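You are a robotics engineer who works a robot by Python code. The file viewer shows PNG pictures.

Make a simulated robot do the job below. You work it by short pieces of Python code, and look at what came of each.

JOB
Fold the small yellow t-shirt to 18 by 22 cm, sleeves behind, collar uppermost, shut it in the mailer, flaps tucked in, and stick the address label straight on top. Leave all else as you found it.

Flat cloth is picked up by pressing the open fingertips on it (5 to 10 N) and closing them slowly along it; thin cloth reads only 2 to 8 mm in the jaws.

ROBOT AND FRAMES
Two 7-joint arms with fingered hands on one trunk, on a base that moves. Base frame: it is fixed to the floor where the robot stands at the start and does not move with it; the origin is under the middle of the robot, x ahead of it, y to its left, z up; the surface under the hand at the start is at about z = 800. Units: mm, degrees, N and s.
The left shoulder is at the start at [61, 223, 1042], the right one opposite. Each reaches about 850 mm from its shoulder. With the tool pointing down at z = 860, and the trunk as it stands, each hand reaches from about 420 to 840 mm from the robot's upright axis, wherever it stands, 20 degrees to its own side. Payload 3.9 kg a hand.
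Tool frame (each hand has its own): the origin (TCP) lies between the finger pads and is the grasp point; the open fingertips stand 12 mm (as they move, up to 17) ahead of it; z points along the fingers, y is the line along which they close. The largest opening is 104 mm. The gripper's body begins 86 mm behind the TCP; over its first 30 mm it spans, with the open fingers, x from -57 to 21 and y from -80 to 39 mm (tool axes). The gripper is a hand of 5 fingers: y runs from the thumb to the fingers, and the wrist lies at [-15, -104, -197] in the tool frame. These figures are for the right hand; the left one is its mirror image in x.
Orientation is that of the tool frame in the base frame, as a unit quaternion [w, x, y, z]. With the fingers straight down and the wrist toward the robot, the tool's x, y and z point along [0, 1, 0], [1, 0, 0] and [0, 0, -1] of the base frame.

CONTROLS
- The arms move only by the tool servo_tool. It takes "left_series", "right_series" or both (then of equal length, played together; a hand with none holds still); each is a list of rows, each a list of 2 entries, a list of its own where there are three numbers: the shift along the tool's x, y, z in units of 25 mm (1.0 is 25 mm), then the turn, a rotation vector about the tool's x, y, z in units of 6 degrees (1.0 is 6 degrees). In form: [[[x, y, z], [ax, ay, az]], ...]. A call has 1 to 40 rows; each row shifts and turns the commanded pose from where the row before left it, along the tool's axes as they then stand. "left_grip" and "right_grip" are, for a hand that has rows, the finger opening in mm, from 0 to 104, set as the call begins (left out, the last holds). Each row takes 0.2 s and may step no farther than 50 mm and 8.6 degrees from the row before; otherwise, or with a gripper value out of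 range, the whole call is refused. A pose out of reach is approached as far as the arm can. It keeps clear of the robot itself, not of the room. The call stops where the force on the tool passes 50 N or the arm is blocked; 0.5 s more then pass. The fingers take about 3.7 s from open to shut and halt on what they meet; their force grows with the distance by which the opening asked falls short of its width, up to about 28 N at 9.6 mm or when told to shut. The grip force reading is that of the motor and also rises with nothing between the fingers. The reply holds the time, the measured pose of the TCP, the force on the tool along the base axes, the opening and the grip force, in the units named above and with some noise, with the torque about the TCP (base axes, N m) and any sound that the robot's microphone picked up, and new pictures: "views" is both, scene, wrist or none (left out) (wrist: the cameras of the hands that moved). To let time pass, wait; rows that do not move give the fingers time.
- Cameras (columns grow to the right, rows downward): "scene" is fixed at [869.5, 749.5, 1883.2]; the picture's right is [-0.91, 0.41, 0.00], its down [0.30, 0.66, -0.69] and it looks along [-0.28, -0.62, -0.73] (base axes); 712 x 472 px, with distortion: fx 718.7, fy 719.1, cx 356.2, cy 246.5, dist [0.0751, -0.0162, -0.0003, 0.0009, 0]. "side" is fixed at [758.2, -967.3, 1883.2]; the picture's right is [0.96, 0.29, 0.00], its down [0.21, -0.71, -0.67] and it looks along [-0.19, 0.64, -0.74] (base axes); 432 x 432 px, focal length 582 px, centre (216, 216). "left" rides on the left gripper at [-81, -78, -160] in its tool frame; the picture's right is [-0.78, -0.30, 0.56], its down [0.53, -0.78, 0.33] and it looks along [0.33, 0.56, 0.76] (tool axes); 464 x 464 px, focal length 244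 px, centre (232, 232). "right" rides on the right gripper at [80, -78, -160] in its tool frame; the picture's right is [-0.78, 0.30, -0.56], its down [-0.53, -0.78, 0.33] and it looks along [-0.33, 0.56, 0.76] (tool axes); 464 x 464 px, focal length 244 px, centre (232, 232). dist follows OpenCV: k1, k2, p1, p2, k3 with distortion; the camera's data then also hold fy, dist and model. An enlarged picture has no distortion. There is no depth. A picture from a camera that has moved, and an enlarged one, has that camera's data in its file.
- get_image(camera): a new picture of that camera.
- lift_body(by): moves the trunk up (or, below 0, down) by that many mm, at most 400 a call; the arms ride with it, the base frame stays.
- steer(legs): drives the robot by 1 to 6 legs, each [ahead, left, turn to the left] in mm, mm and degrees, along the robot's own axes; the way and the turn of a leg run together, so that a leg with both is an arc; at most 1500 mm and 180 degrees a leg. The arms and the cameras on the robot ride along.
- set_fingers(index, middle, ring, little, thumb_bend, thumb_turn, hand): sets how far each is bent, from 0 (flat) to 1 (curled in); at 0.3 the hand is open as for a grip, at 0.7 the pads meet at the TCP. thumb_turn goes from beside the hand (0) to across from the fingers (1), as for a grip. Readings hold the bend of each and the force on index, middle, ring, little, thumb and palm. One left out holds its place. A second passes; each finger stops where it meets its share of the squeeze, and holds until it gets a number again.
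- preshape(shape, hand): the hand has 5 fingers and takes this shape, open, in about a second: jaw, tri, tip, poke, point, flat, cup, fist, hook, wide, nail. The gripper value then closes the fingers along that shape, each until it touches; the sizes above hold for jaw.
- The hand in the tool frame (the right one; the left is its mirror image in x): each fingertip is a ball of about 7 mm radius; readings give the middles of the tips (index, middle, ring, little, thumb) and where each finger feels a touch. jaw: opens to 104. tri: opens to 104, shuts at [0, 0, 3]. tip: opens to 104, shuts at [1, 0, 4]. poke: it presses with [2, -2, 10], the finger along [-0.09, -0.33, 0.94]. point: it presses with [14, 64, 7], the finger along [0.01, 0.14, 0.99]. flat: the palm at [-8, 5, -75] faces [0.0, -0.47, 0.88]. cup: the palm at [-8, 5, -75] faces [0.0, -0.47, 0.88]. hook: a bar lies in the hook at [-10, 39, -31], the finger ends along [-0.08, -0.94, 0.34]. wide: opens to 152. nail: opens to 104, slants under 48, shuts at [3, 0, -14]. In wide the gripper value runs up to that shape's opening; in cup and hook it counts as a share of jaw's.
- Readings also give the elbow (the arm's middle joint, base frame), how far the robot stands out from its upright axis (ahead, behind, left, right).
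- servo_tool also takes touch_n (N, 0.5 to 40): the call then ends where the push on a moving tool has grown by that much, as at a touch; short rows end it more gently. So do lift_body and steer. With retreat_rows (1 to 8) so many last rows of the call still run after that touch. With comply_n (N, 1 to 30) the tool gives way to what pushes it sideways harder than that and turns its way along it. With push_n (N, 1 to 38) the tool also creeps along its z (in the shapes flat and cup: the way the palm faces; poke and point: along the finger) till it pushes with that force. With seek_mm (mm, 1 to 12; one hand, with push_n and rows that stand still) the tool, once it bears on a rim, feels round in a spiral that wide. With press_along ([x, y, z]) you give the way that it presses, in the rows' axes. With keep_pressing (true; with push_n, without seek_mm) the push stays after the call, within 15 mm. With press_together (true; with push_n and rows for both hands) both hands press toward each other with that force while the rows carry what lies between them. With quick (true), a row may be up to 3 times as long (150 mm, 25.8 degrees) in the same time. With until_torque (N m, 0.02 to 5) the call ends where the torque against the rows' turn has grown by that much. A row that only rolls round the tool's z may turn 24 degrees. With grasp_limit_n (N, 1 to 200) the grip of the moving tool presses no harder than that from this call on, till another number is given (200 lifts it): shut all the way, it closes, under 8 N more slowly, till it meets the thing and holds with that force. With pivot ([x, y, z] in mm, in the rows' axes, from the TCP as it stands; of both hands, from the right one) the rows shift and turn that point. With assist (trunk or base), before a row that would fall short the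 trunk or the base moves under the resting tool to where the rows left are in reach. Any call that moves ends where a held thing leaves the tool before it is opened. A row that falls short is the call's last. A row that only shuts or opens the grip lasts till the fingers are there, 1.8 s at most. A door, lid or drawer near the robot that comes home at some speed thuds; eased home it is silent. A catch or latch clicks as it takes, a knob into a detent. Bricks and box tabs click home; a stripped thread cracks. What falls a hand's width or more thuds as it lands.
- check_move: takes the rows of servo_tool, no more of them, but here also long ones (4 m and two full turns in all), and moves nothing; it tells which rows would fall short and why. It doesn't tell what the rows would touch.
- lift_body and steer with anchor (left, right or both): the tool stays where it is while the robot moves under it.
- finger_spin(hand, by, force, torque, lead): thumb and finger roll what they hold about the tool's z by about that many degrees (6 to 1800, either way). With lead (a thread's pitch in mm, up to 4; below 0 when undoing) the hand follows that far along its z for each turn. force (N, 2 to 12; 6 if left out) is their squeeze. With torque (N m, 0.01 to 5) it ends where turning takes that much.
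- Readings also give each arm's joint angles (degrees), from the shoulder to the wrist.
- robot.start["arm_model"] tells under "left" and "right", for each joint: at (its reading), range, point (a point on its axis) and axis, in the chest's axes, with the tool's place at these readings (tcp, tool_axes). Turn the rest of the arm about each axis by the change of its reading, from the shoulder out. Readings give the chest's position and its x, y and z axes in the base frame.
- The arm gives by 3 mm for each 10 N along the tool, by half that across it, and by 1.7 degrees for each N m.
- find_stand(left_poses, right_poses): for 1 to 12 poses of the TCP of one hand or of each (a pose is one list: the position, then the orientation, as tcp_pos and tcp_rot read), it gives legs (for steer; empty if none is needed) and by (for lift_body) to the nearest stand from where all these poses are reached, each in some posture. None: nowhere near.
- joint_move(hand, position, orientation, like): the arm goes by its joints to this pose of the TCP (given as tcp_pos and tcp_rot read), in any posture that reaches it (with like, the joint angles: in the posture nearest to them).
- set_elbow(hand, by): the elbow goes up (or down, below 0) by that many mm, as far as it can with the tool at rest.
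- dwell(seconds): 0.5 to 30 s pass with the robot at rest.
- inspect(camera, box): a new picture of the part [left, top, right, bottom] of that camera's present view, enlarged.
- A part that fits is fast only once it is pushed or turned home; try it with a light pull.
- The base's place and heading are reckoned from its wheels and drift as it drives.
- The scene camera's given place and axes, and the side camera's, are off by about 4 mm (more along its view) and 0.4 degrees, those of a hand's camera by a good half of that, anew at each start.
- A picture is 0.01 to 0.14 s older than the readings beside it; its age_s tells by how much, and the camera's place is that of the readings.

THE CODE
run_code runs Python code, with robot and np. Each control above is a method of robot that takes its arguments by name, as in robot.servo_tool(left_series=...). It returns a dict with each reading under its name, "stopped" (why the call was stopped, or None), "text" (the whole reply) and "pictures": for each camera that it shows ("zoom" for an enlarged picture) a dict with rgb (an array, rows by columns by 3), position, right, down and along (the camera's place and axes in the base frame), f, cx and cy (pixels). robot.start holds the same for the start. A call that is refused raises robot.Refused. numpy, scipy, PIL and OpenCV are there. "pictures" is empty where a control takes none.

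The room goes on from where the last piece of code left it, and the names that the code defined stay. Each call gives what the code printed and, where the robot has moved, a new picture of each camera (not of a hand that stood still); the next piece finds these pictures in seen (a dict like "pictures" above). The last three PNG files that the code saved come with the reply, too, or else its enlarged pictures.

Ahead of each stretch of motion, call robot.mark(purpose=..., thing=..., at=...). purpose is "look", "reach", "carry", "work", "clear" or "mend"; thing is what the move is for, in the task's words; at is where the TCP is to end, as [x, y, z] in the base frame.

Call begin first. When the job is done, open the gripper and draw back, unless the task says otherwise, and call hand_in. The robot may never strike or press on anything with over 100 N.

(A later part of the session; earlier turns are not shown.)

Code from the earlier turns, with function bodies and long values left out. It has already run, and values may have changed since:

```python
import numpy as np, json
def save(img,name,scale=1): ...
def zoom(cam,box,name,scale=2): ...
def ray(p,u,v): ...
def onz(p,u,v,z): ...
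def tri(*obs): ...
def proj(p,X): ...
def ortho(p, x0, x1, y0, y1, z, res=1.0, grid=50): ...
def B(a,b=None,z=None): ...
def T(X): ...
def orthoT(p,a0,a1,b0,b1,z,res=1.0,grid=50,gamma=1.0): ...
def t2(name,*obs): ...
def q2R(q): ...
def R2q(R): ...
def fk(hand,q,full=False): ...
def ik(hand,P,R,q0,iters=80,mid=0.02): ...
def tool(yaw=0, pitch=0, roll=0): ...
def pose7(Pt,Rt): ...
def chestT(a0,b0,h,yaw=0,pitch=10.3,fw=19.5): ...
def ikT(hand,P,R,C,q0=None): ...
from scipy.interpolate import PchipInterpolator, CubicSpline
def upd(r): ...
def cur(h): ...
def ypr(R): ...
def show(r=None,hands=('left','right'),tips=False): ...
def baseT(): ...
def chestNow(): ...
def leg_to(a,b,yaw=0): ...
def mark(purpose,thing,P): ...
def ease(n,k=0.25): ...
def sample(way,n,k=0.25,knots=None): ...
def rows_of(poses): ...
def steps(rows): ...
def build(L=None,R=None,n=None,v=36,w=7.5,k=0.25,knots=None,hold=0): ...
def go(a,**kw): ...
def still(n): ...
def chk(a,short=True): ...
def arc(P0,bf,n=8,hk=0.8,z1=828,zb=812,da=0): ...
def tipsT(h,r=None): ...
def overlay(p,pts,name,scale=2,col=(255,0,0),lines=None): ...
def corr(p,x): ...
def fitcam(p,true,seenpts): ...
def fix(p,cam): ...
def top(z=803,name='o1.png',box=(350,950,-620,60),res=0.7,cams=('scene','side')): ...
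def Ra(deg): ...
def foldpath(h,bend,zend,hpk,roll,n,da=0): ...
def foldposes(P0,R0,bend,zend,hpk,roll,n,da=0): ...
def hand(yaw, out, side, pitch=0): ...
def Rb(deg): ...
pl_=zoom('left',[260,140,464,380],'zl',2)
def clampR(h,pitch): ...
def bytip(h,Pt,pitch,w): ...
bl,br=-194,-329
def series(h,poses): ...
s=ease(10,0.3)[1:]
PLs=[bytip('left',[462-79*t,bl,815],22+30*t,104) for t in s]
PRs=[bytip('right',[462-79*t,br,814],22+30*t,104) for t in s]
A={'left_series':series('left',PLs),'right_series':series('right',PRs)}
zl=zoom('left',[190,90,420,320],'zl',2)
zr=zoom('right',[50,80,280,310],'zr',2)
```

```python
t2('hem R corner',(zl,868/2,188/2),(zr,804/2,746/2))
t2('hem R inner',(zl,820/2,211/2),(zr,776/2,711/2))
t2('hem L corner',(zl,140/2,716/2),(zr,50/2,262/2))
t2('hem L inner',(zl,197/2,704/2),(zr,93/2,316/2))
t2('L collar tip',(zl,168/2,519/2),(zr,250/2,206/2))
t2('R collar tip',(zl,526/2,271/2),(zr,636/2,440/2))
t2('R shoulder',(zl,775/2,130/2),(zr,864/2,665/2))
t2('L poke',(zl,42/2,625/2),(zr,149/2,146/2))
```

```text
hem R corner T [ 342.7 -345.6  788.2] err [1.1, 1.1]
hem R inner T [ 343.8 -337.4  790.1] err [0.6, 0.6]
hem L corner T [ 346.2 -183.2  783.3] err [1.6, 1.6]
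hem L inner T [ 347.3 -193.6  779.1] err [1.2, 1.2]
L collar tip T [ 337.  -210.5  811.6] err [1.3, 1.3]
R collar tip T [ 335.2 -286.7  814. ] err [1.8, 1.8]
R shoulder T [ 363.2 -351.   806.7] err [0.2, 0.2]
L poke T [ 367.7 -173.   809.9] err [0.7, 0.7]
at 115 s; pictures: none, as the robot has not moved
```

```python
n=18; PLs=[];PRs=[]
for i in range(1,n+1):
    w=max(4,98-28*0.2*i); u=min(1,i/6); u=u*u*(3-2*u); zz=815.5+4*min(1,i/12)
    PLs.append(bytip('left',[383-12*u,bl,zz+1],52+16*u,w)); PRs.append(bytip('right',[383-12*u,br,zz],52+16*u,w))
A={'left_series':series('left',PLs)+still(2),'right_series':series('right',PRs)+still(2)}
chk(A)
mark('reach','small yellow t-shirt',PLs[-1][0])
r=go(A,left_grip=0,right_grip=0)
print(tipsT('left'),tipsT('right'))
zl=zoom('left',[190,120,420,350],'zl',2); zr=zoom('right',[50,110,280,340],'zr',2)
```

```text
{'left_series': (20, array([4.3, 3.9])), 'right_series': (20, array([6.8, 3.9]))} every row is in reach
t 122.3 stopped: None
  left P [ 363.7 -191.6  810.5] x[0.24 0.97 0.  ] y[ 0.37 -0.09  0.93] z[ 0.9  -0.22 -0.38] F [-0.3  0.6  0. ] w 25.3 gf 0.0 ff [0.1, 0.0, 0.0, 0.0, 0.1, 0.1]
      q [-11.8, 24.0, -50.1, 89.9, -127.7, -54.9, 137.6] elbow [-12.3  80.6 940. ]
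  right P [ 364.9 -330.6  812. ] x[-0.24  0.97 -0.  ] y[0.36 0.09 0.93] z[ 0.9   0.22 -0.38] F [0. 0. 1.] w 0.0 gf 28.5 ff [0.0, 0.0, 0.0, 0.1, 0.0, 0.0]
      q [-1.5, 29.2, -65.9, 89.8, -114.1, -63.8, 131.4] elbow [  35.2 -628.9  947. ]
   | left joints allow a turn about the tool's z of: [140.0, -60.0]
   | right joints allow a turn about the tool's z of: [80.0, -140.0]
[[ 385.6 -203.3  859.8]
 [ 370.  -181.5  808.9]
 [ 370.1 -165.   809.6]
 [ 378.9 -151.7  854.9]
 [ 363.2 -191.   798.4]] [[ 369.6 -322.9  815.2]
 [ 374.6 -341.8  813.6]
 [ 372.3 -357.5  812.1]
 [ 364.9 -373.1  819. ]
 [ 364.9 -331.6  801.6]]
at 124 s; pictures: scene, right, left, side, zl.png, zr.png
```

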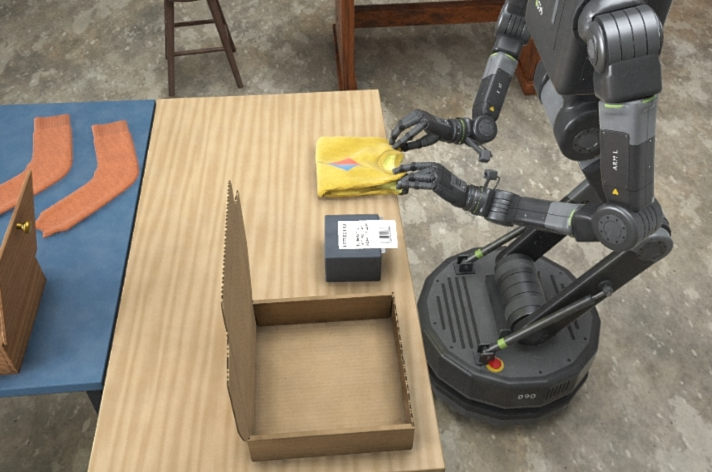

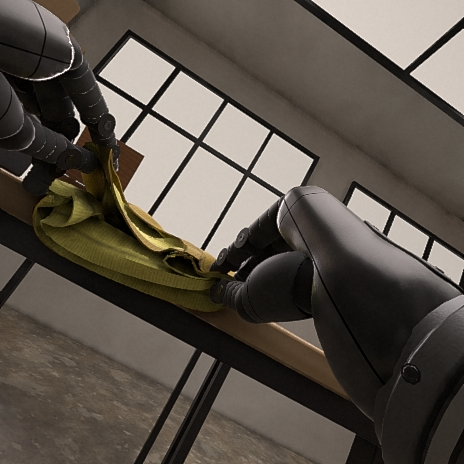

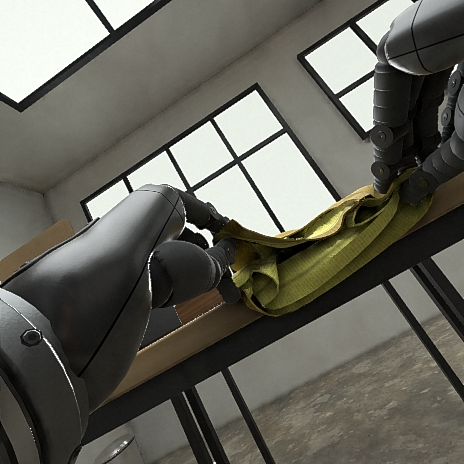

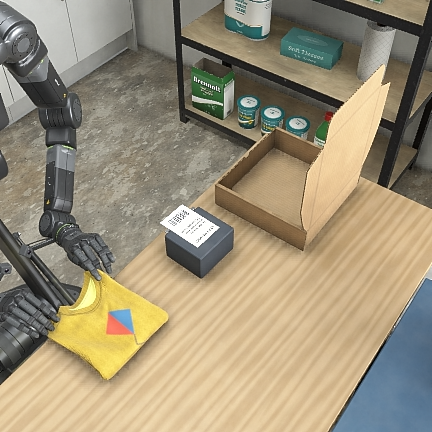

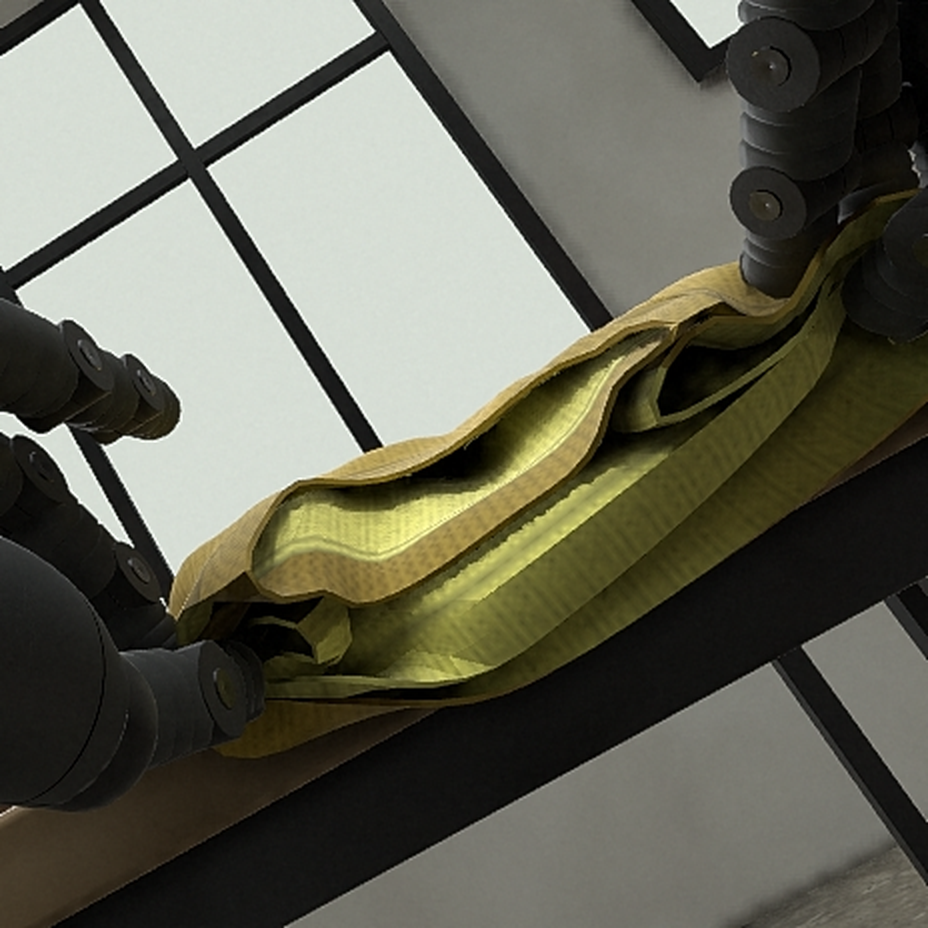

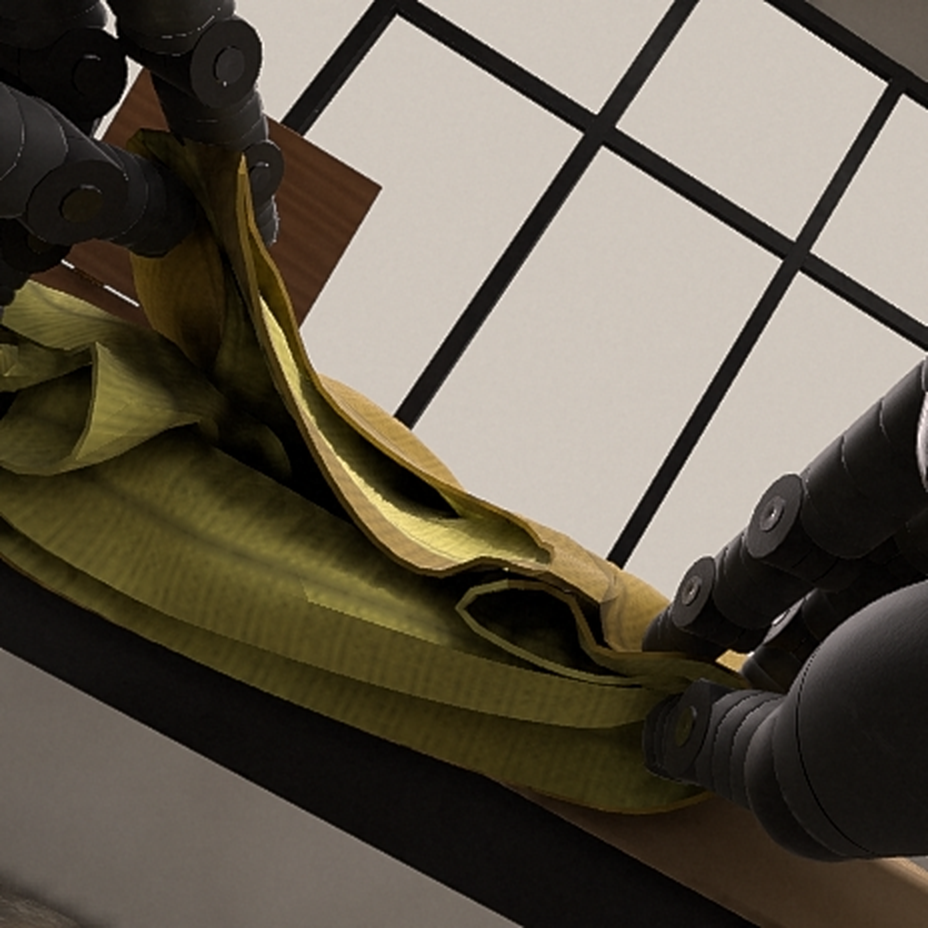

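```python
print(r['text'])
r=upd(robot.dwell(seconds=0.5)); show(tips=True); print(r['left_bend'],r['right_bend'])
print(tipsT('left'),tipsT('right'))
zl=zoom('left',[150,120,420,390],'zl',2); zr=zoom('right',[0,60,280,340],'zr',2); zs=zoom('scene',[350,110,470,215],'zs',1.5)
```

```text
time_s: 122.3
left_tcp_pos: [276.2, -304.4, 810.5]
left_tcp_rot: [0.49, 0.733, 0.39, 0.264]
left_contact_force: [-0.1, 0.7, 0.0]
left_mean force: [-0.07, 0.56, 0.06]
left_torque: [0.0, -0.03, -0.06]
left_width: 25.3
left_gripper_force: 0.0
left_shape: jaw
left_bend: [0.33, 0.72, 0.72, 0.44, 0.68, 1.0]
left_finger forces: [0.1, 0.0, 0.0, 0.0, 0.1, 0.1]
left_fingertips: [[-5.9, 54.8, 3.6], [11.3, -0.1, 4.1], [27.3, -1.0, 0.3], [42.6, 42.9, -11.9], [0.4, -11.4, 4.0]]
left_joint angles: [-11.8, 24.0, -50.1, 89.9, -127.7, -54.9, 137.6]
left_elbow: [16.0, 80.0, 940.0]
right_tcp_pos: [229.8, -435.5, 812.0]
right_tcp_rot: [0.416, 0.617, 0.555, 0.373]
right_contact_force: [0.0, 0.0, 1.0]
right_mean force: [0.01, -0.02, 0.7]
right_torque: [-0.03, -0.01, 0.04]
right_width: 0.0
right_gripper_force: 28.5
right_shape: jaw
right_bend: [0.67, 0.7, 0.72, 0.72, 0.7, 1.0]
right_finger forces: [0.0, 0.0, 0.0, 0.1, 0.0, 0.0]
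right_fingertips: [[6.4, 5.4, 4.7], [-13.2, 4.0, 5.6], [-27.9, 0.3, 0.7], [-41.2, 2.6, -12.0], [-0.9, -9.7, 3.7]]
right_joint angles: [-1.5, 29.2, -65.9, 89.8, -114.1, -63.8, 131.4]
right_elbow: [-182.0, -603.0, 947.0]
left joints allow a turn about the tool's z of: [140.0, -60.0]
right joints allow a turn about the tool's z of: [80.0, -140.0]
trunk travel left (down, up): [-356.0, 36.0]
robot x, y, heading: [-65.6, -253.0, -20.2]
stands out: [370.0, 330.0, 420.0, 440.0]
chest position: [-93.3, -244.5, 1241.4]
chest axes: [[0.9378, -0.3472, -0.0041], [0.3472, 0.9378, 0.0], [0.0038, -0.0014, 1.0]]
t 124.4 stopped: None
  left P [ 363.8 -191.6  810.5] x[0.24 0.97 0.  ] y[ 0.37 -0.09  0.93] z[ 0.9  -0.22 -0.38] F [-0.1  0.4 -0.1] w 10.8 gf 28.2 ff [0.0, 0.0, 0.1, 0.0, 0.0, 0.0]
      q [-11.8, 24.0, -50.1, 89.9, -127.7, -54.9, 137.6] elbow [-12.3  80.6 940. ]
      tips [[-5.4, 39.0, 6.9], [10.5, -9.6, -2.0], [27.5, 18.9, 0.8], [43.7, 40.3, -12.0], [-3.9, 23.6, -7.8]]
  right P [ 364.9 -330.7  812. ] x[-0.24  0.97 -0.  ] y[0.37 0.09 0.93] z[ 0.9   0.22 -0.38] F [ 0.  -0.1  1. ] w 0.0 gf 28.2 ff [0.1, 0.0, 0.0, 0.1, 0.0, 0.0]
      q [-1.5, 29.2, -65.9, 89.8, -114.1, -63.8, 131.4] elbow [  35.2 -628.9  947. ]
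      tips [[6.4, 5.4, 4.7], [-13.2, 4.0, 5.6], [-27.9, 0.3, 0.7], [-41.2, 2.6, -12.0], [-0.9, -9.7, 3.7]]
[0.44, 0.75, 0.61, 0.46, 0.7, 1.0] [0.67, 0.7, 0.72, 0.72, 0.7, 1.0]
[[ 383.  -202.1  843.9]
 [ 361.  -180.1  802.4]
 [ 378.  -166.9  827.8]
 [ 378.2 -150.4  852.5]
 [ 364.5 -196.   835.3]] [[ 369.6 -323.   815.2]
 [ 374.6 -341.9  813.6]
 [ 372.4 -357.6  812. ]
 [ 365.  -373.2  819. ]
 [ 364.9 -331.7  801.6]]
at 124 s; pictures: scene, side, zl.png, zr.png, zs.png
```

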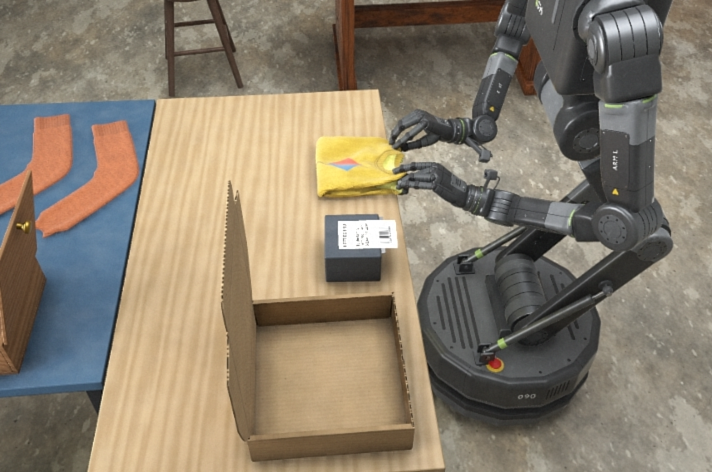

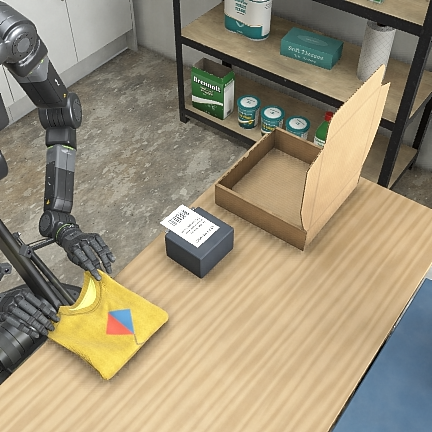

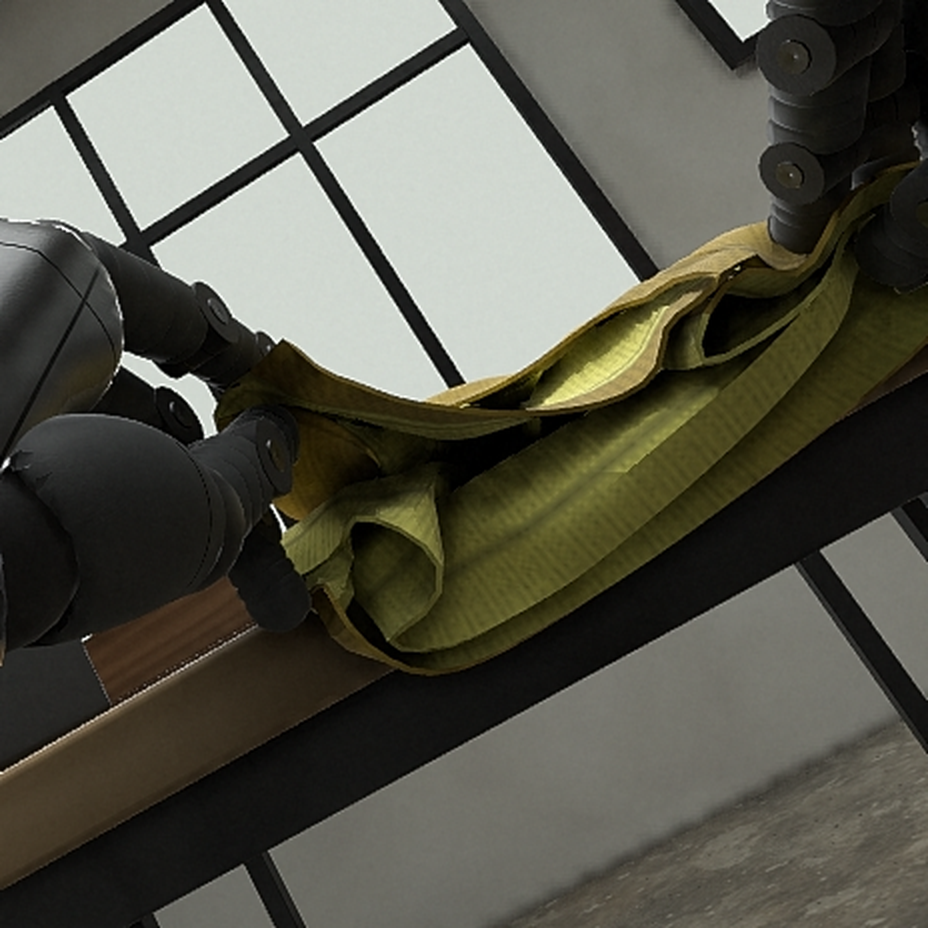

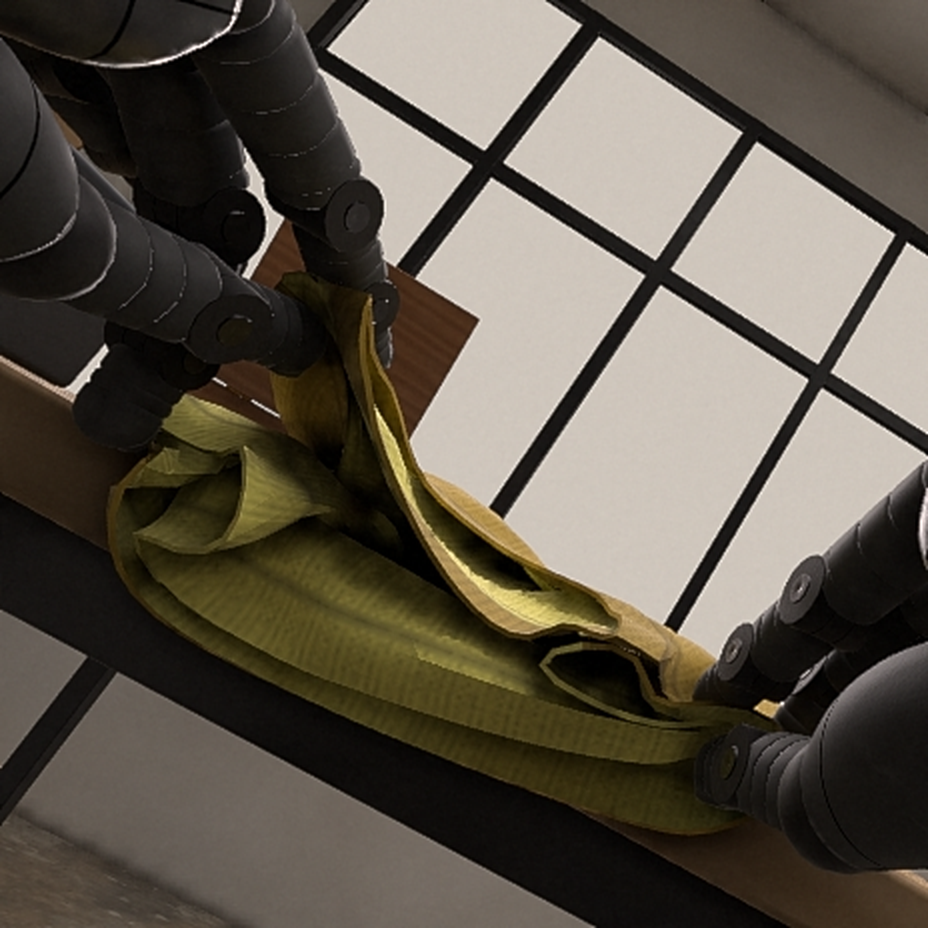

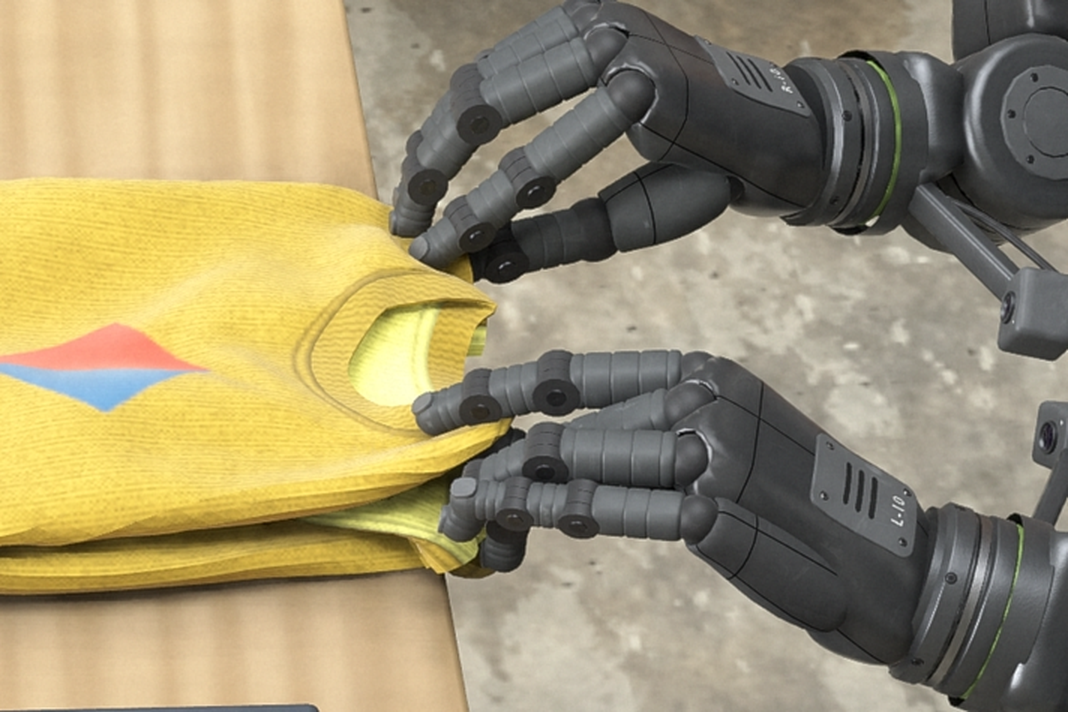

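```python
t2('hem L outer',(zl,328/2,630/2),(zr,109/2,500/2))
t2('hem L inner',(zl,393/2,640/2),(zr,135/2,535/2))
t2('hem L low',(zl,420/2,670/2),(zr,125/2,585/2))
t2('flap tip',(zl,435/2,480/2),(zr,245/2,447/2))
t2('top corner',(zl,285/2,341/2),(zr,370/2,295/2))
# hem edge of the bottom ply, by crossing left rays with the right picture's edge line
edge_r=np.array([(109,500),(112,550),(135,595),(200,640),(300,690),(420,745),(550,800),(700,833)])/2
edge_l=np.array([(328,630),(370,660),(420,672),(470,665),(560,620),(650,555),(750,480),(830,420)])/2
er=np.array([np.interp(np.linspace(0,7,141),np.arange(8),edge_r[:,i]) for i in (0,1)]).T
for u,v in edge_l:
    best=min((tri((zl,u,v),(zr,*e)) for e in er),key=lambda x:x[1][0]); print(T(best[0]),best[1])
```

```text
hem L outer T [ 358.4 -190.1  787.5] err [3.5, 3.5]
hem L inner T [ 351.7 -202.1  782.1] err [0.9, 0.9]
hem L low T [ 358.5 -203.   772.9] err [1.6, 1.6]
flap tip T [ 313.1 -226.9  804.9] err [0.2, 0.2]
top corner T [ 338.3 -215.4  844.9] err [1.1, 1.1]
[   7.2 -261.7  809.5] [3.4, 3.4]
[ -25.3 -262.8  817.7] [0.0, 0.0]
[ 350.1 -203.9  775.3] [0.1, 0.1]
[ 341.1 -214.1  773.2] [0.0, 0.0]
[ 318.  -232.2  776. ] [0.0, 0.0]
[ 277.  -243.7  783.8] [0.0, 0.0]
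[ 256.  -251.7  788.3] [0.0, 0.0]
[ 245.2 -256.3  790.7] [0.0, 0.0]
at 124 s; pictures: none, as the robot has not moved
```

```python
PL,RL=cur('left')
R80=clampR('left',80)
A=build(L=[([338,-187,818],RL),([318,-183,812],clampR('left',74)),([326,-187,799],R80),([369,-198,798],R80)],n=14,knots=[0,3,5.5,8,14],k=0.1)
A={k:still(2)+v for k,v in A.items()}
print('thumb end',np.array([369,-198,798])+R80@[0,-43,3],'index',np.array([369,-198,798])+R80@[-6,43,4])
chk(A)
mark('mend','small yellow t-shirt',[369,-198,798])
r=go(A,left_grip=72)
print(tipsT('left'))
zl=zoom('left',[150,120,420,390],'zl',2); zr=zoom('right',[0,60,280,340],'zr',2)
```

```text
thumb end [ 364.6 -196.9  755.1] index [ 378.6 -206.6  839.7]
{'left_series': (16, array([11. ,  2.8]))} every row is in reach
t 128.8 stopped: None
  left P [ 369.6 -198.2  798.3] x[ 0.25  0.97 -0.  ] y[ 0.17 -0.04  0.99] z[ 0.95 -0.24 -0.17] F [-0.1  0.5  0. ] w 72.0 gf 0.1 ff [0.0, 0.0, 0.0, 0.0, 0.0, 0.0]
      q [-4.8, 18.2, -54.2, 71.1, -137.5, -72.7, 149.3] elbow [ 23.1  47.8 926. ]
   | left joints allow a turn about the tool's z of: [140.0, -50.0]
[[ 379.2 -206.8  839.8]
 [ 383.  -189.7  840.8]
 [ 383.7 -173.2  839.6]
 [ 375.2 -156.   844.9]
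 [ 365.4 -197.6  755.5]]
at 129 s; pictures: scene, left, side, zl.png, zr.png
```

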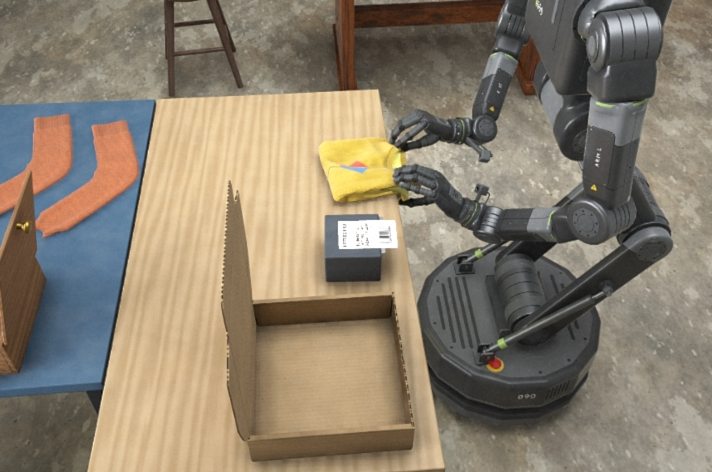

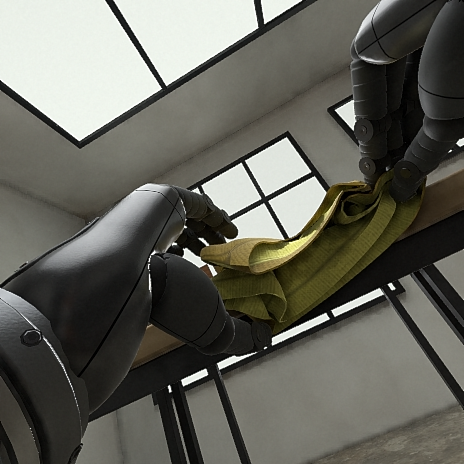

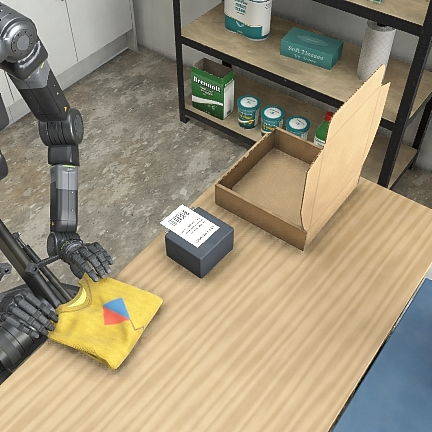

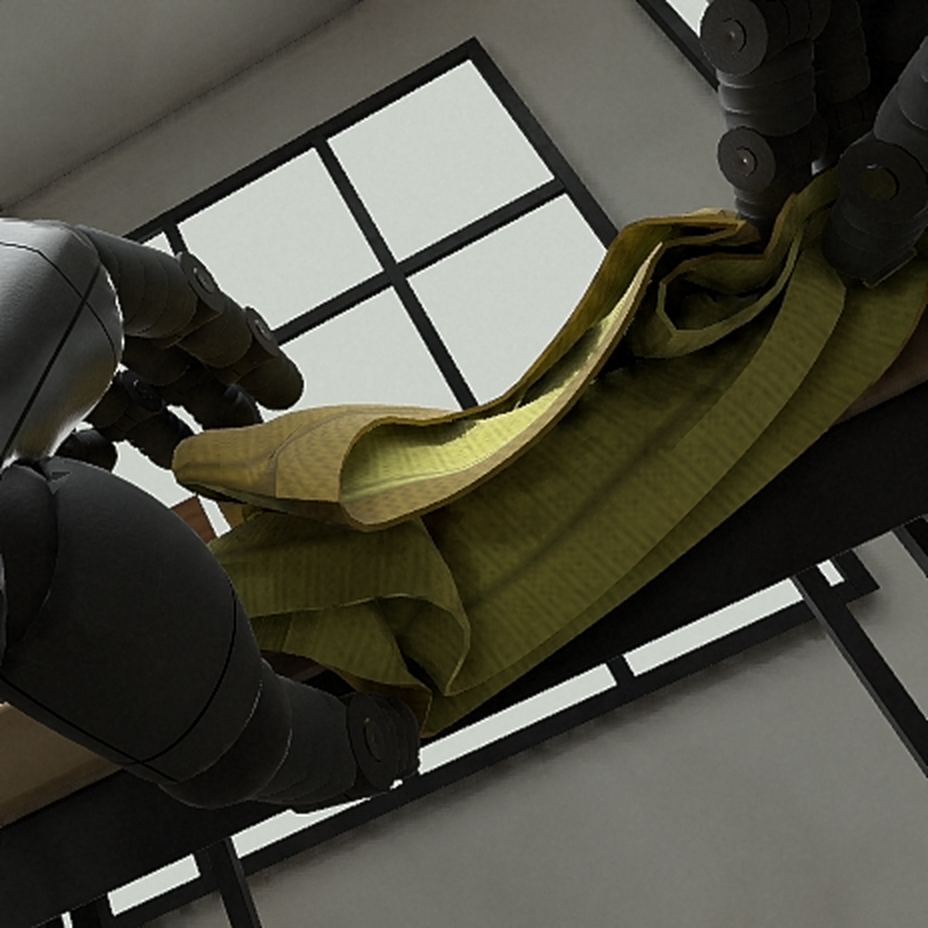

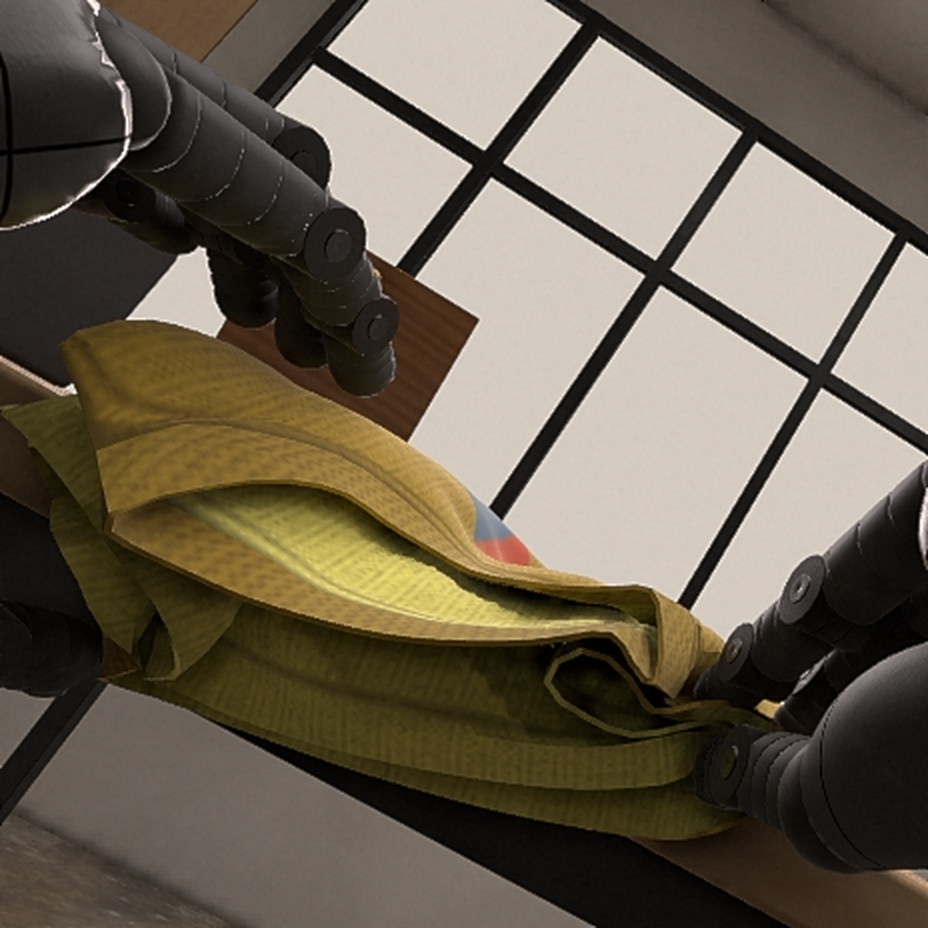

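```python
t2('collar tip',(zl,338/2,503/2),(zr,110/2,520/2))
t2('top corner',(zl,175/2,462/2),(zr,62/2,345/2))
t2('hem inner corner',(zl,448/2,693/2),(zr,172/2,680/2))
t2('hem fold',(zl,430/2,690/2),(zr,133/2,652/2))
t2('hem low',(zl,425/2,738/2),(zr,105/2,677/2))
tp=tipsT('left'); print(proj(zr,B(tp))*2, proj(zl,B(tp))*2)
_=top(box=(280,680,-470,-60),res=0.45,cams=('scene',))
zs=zoom('scene',[350,130,440,220],'zs',1.5)
```

```text
collar tip T [ 310.6 -219.2  785.7] err [0.4, 0.4]
top corner T [ 310.9 -197.2  804.7] err [0.8, 0.8]
hem inner corner T [ 374.6 -214.9  756.5] err [0.0, 0.0]
hem fold T [ 360.6 -212.3  759.3] err [1.7, 1.7]
hem low T [ 369.2 -206.6  751.2] err [0.9, 0.9]
[[372.6 366.6]
 [317.1 331.9]
 [254.2 300.3]
 [186.5 226. ]
 [ 67.4 641. ]] [[271.7 392.2]
 [218.3 423.5]
 [167.5 456.5]
 [ 91.6 461.4]
 [369.3 734.4]]
at 129 s; pictures: top_scene.png, zs.png
```

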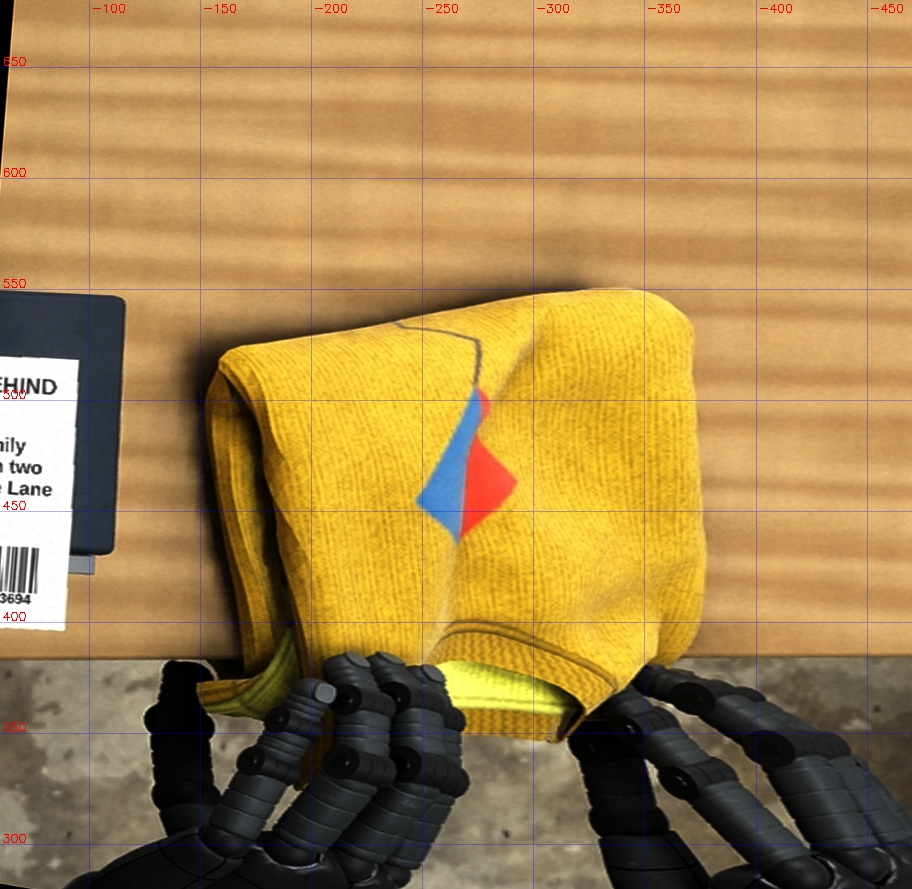

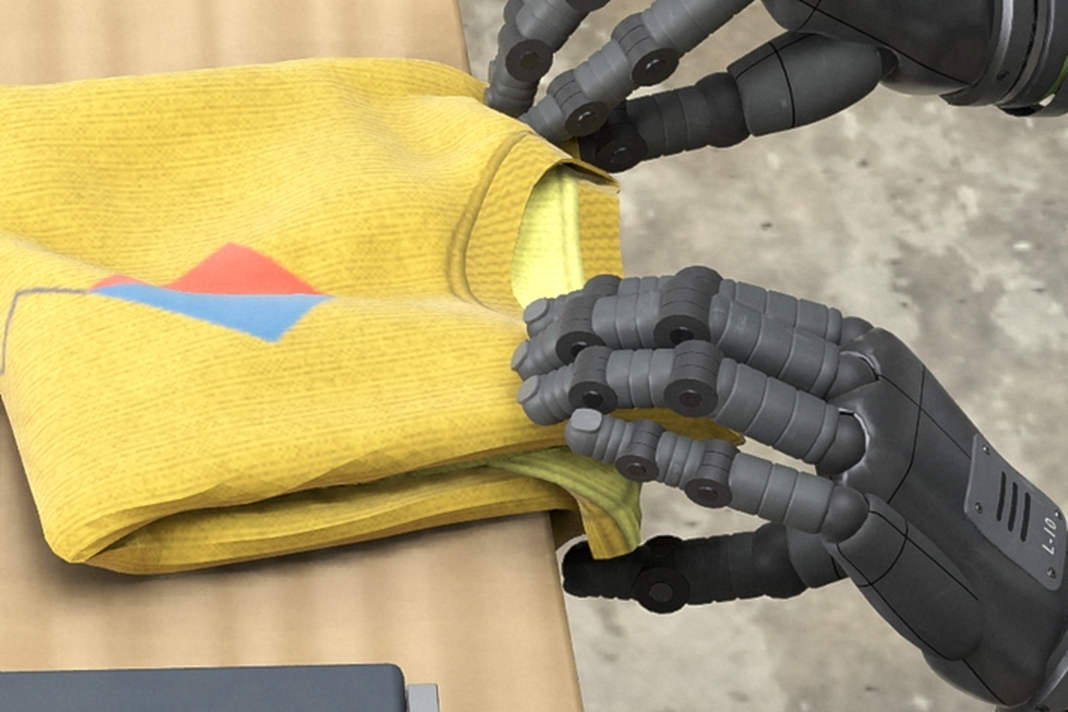

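```python
def line_b(obs):
    # a line along b seen in several views: solve for (a,z)
    M=[];y=[]
    for p,u,v in obs:
        o,d=ray(p,u,v); o,d=T(o),T(d); n=np.array([d[2],-d[0]]); n/=np.linalg.norm(n); M.append(n); y.append(n@o[[0,2]])
    x,res,_,_=np.linalg.lstsq(np.array(M),np.array(y),rcond=None); return x,np.array(M)@x-np.array(y)
print('frame lower edge',line_b([(pl_,650/2,925/2),(pl_,926/2,470/2),(zl,430/2,748/2),(zl,845/2,552/2)]))
print('top lower edge',line_b([(pl_,548/2,925/2),(pl_,926/2,318/2),(zl,2/2,825/2),(zl,926/2,381/2)]))
print('top upper edge',line_b([(pl_,400/2,895/2),(pl_,560/2,660/2),(zl,2/2,708/2)]))
```

```text
frame lower edge (array([394.1, 748.4]), array([-0.2,  0.2, -0.2,  0.2]))
top lower edge (array([382. , 772.3]), array([ 0.1, -0.1,  0.6, -0.6]))
top upper edge (array([380.5, 798.2]), array([ 0.8, -0.8, -0. ]))
at 129 s; pictures: none, as the robot has not moved
```

```python
def bythumb(h,Pt,pitch,w):
    R=clampR(h,pitch); return (np.array(Pt,float)-R@np.array([0,-(w/2+7),3.]),R)
PL,RL=cur('left')
P1=bythumb('left',[364,-197,737],80,100)[0];P2=bythumb('left',[381,-215,737],80,100)[0]
A=build(L=[(P1,R80),(P2,R80)],n=9,knots=[0,5,9],k=0)
chk(A); r=go(A,left_grip=100); print(tipsT('left'))
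zl=zoom('left',[150,170,370,390],'zl',1.5); zr=zoom('right',[0,150,200,350],'zr',1.5); zs=zoom('scene',[350,140,440,230],'zs',1)
```

```text
{'left_series': (9, array([8.8, 0.1]))} every row is in reach
t 131.3 stopped: None
  left P [ 387.7 -217.2  793.6] x[ 0.25  0.97 -0.  ] y[ 0.17 -0.04  0.99] z[ 0.95 -0.24 -0.17] F [-0.3  0.4  0. ] w 97.8 gf 0.1 ff [0.0, 0.0, 0.0, 0.0, 0.1, 0.1]
      q [-1.8, 14.7, -54.9, 66.6, -137.3, -72.5, 149.5] elbow [ 39.7  28.3 920. ]
   | left joints allow a turn about the tool's z of: [140.0, -50.0]
[[ 399.1 -226.   849.6]
 [ 403.5 -209.4  849.1]
 [ 405.6 -192.6  849.8]
 [ 390.7 -173.4  852.1]
 [ 379.3 -215.5  736.2]]
at 131 s; pictures: scene, left, side, zl.png, zr.png, zs.png
```

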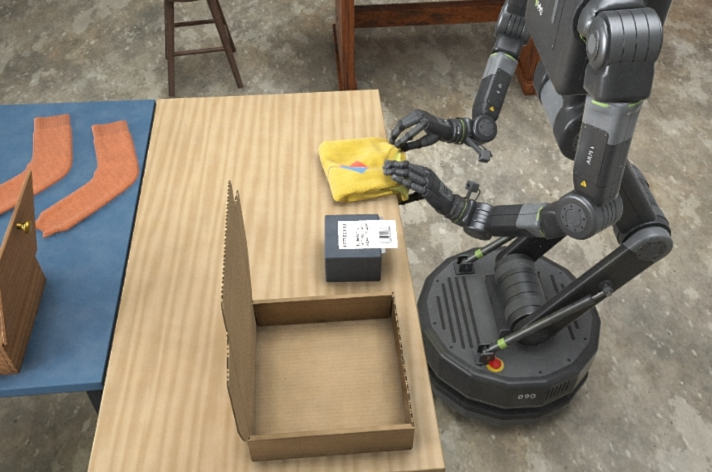

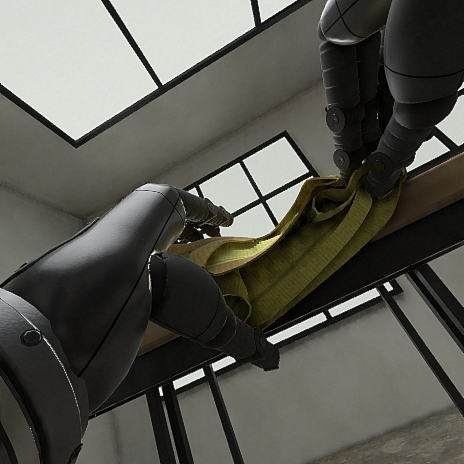

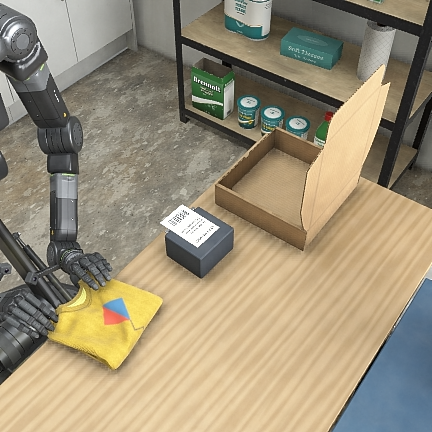

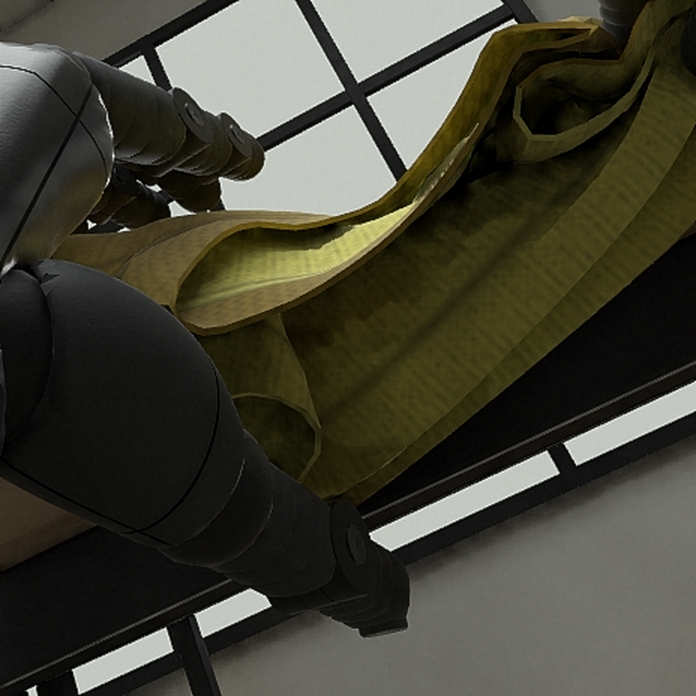

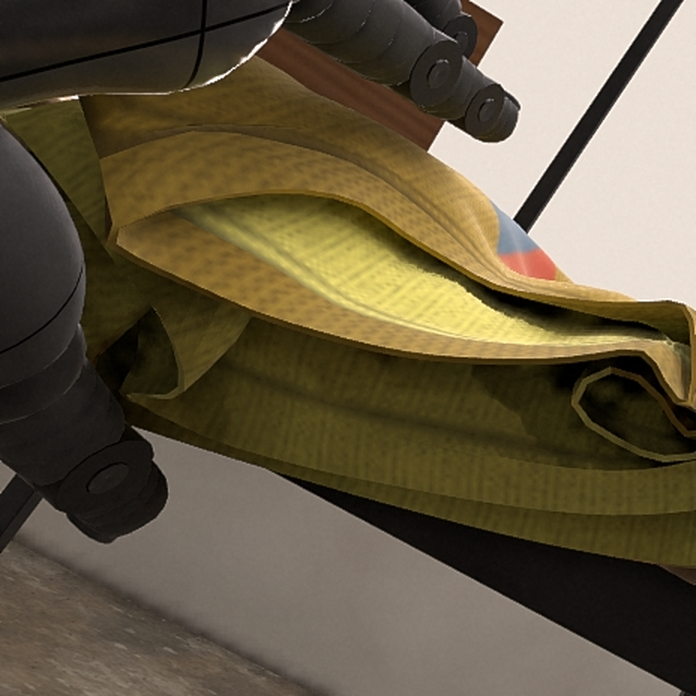

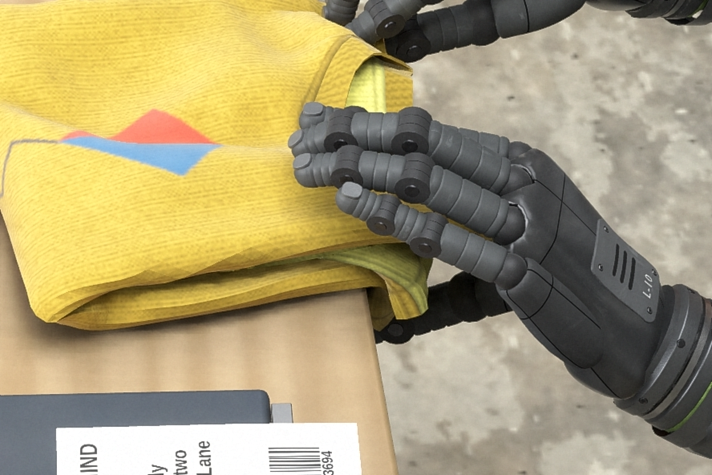

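```python
kp=np.array([[379,-215,736],[375,-215,748],[360,-213,761],[349,-211,777],[345,-209,795]],float)
n=13; pts=PchipInterpolator([0,2,5.5,9,13],kp)(np.arange(1,n+1))
poses=[bythumb('left',pts[i],80-8*(i+1)/n,max(26,98-5.6*(i+1))) for i in range(n)]
A={'left_series':series('left',poses)}
chk(A); r=go(A,left_grip=26); print(tipsT('left'))
zl=zoom('left',[150,170,370,390],'zl',1.5); zr=zoom('right',[0,110,200,310],'zr',1.5); zs=zoom('scene',[350,140,440,230],'zs',1)
```

```text
{'left_series': (13, array([5. , 0.7]))} every row is in reach
t 134.3 stopped: None
  left P [ 348.4 -209.8  814.7] x[0.24 0.97 0.01] y[ 0.3  -0.08  0.95] z[ 0.92 -0.22 -0.31] F [ 0.3 -0.2 -0.1] w 16.8 gf 0.3 ff [0.0, 0.0, 0.0, 0.1, 0.0, 0.1]
      q [-11.9, 21.1, -52.0, 86.4, -132.4, -60.5, 138.8] elbow [-14.1  65.1 935. ]
   | left joints allow a turn about the tool's z of: [130.0, -50.0]
[[ 355.5 -217.5  826.6]
 [ 359.4 -201.5  828.2]
 [ 358.4 -183.   823. ]
 [ 350.7 -167.1  829.6]
 [ 346.3 -210.1  798.6]]
at 134 s; pictures: scene, left, side, zl.png, zr.png, zs.png
```

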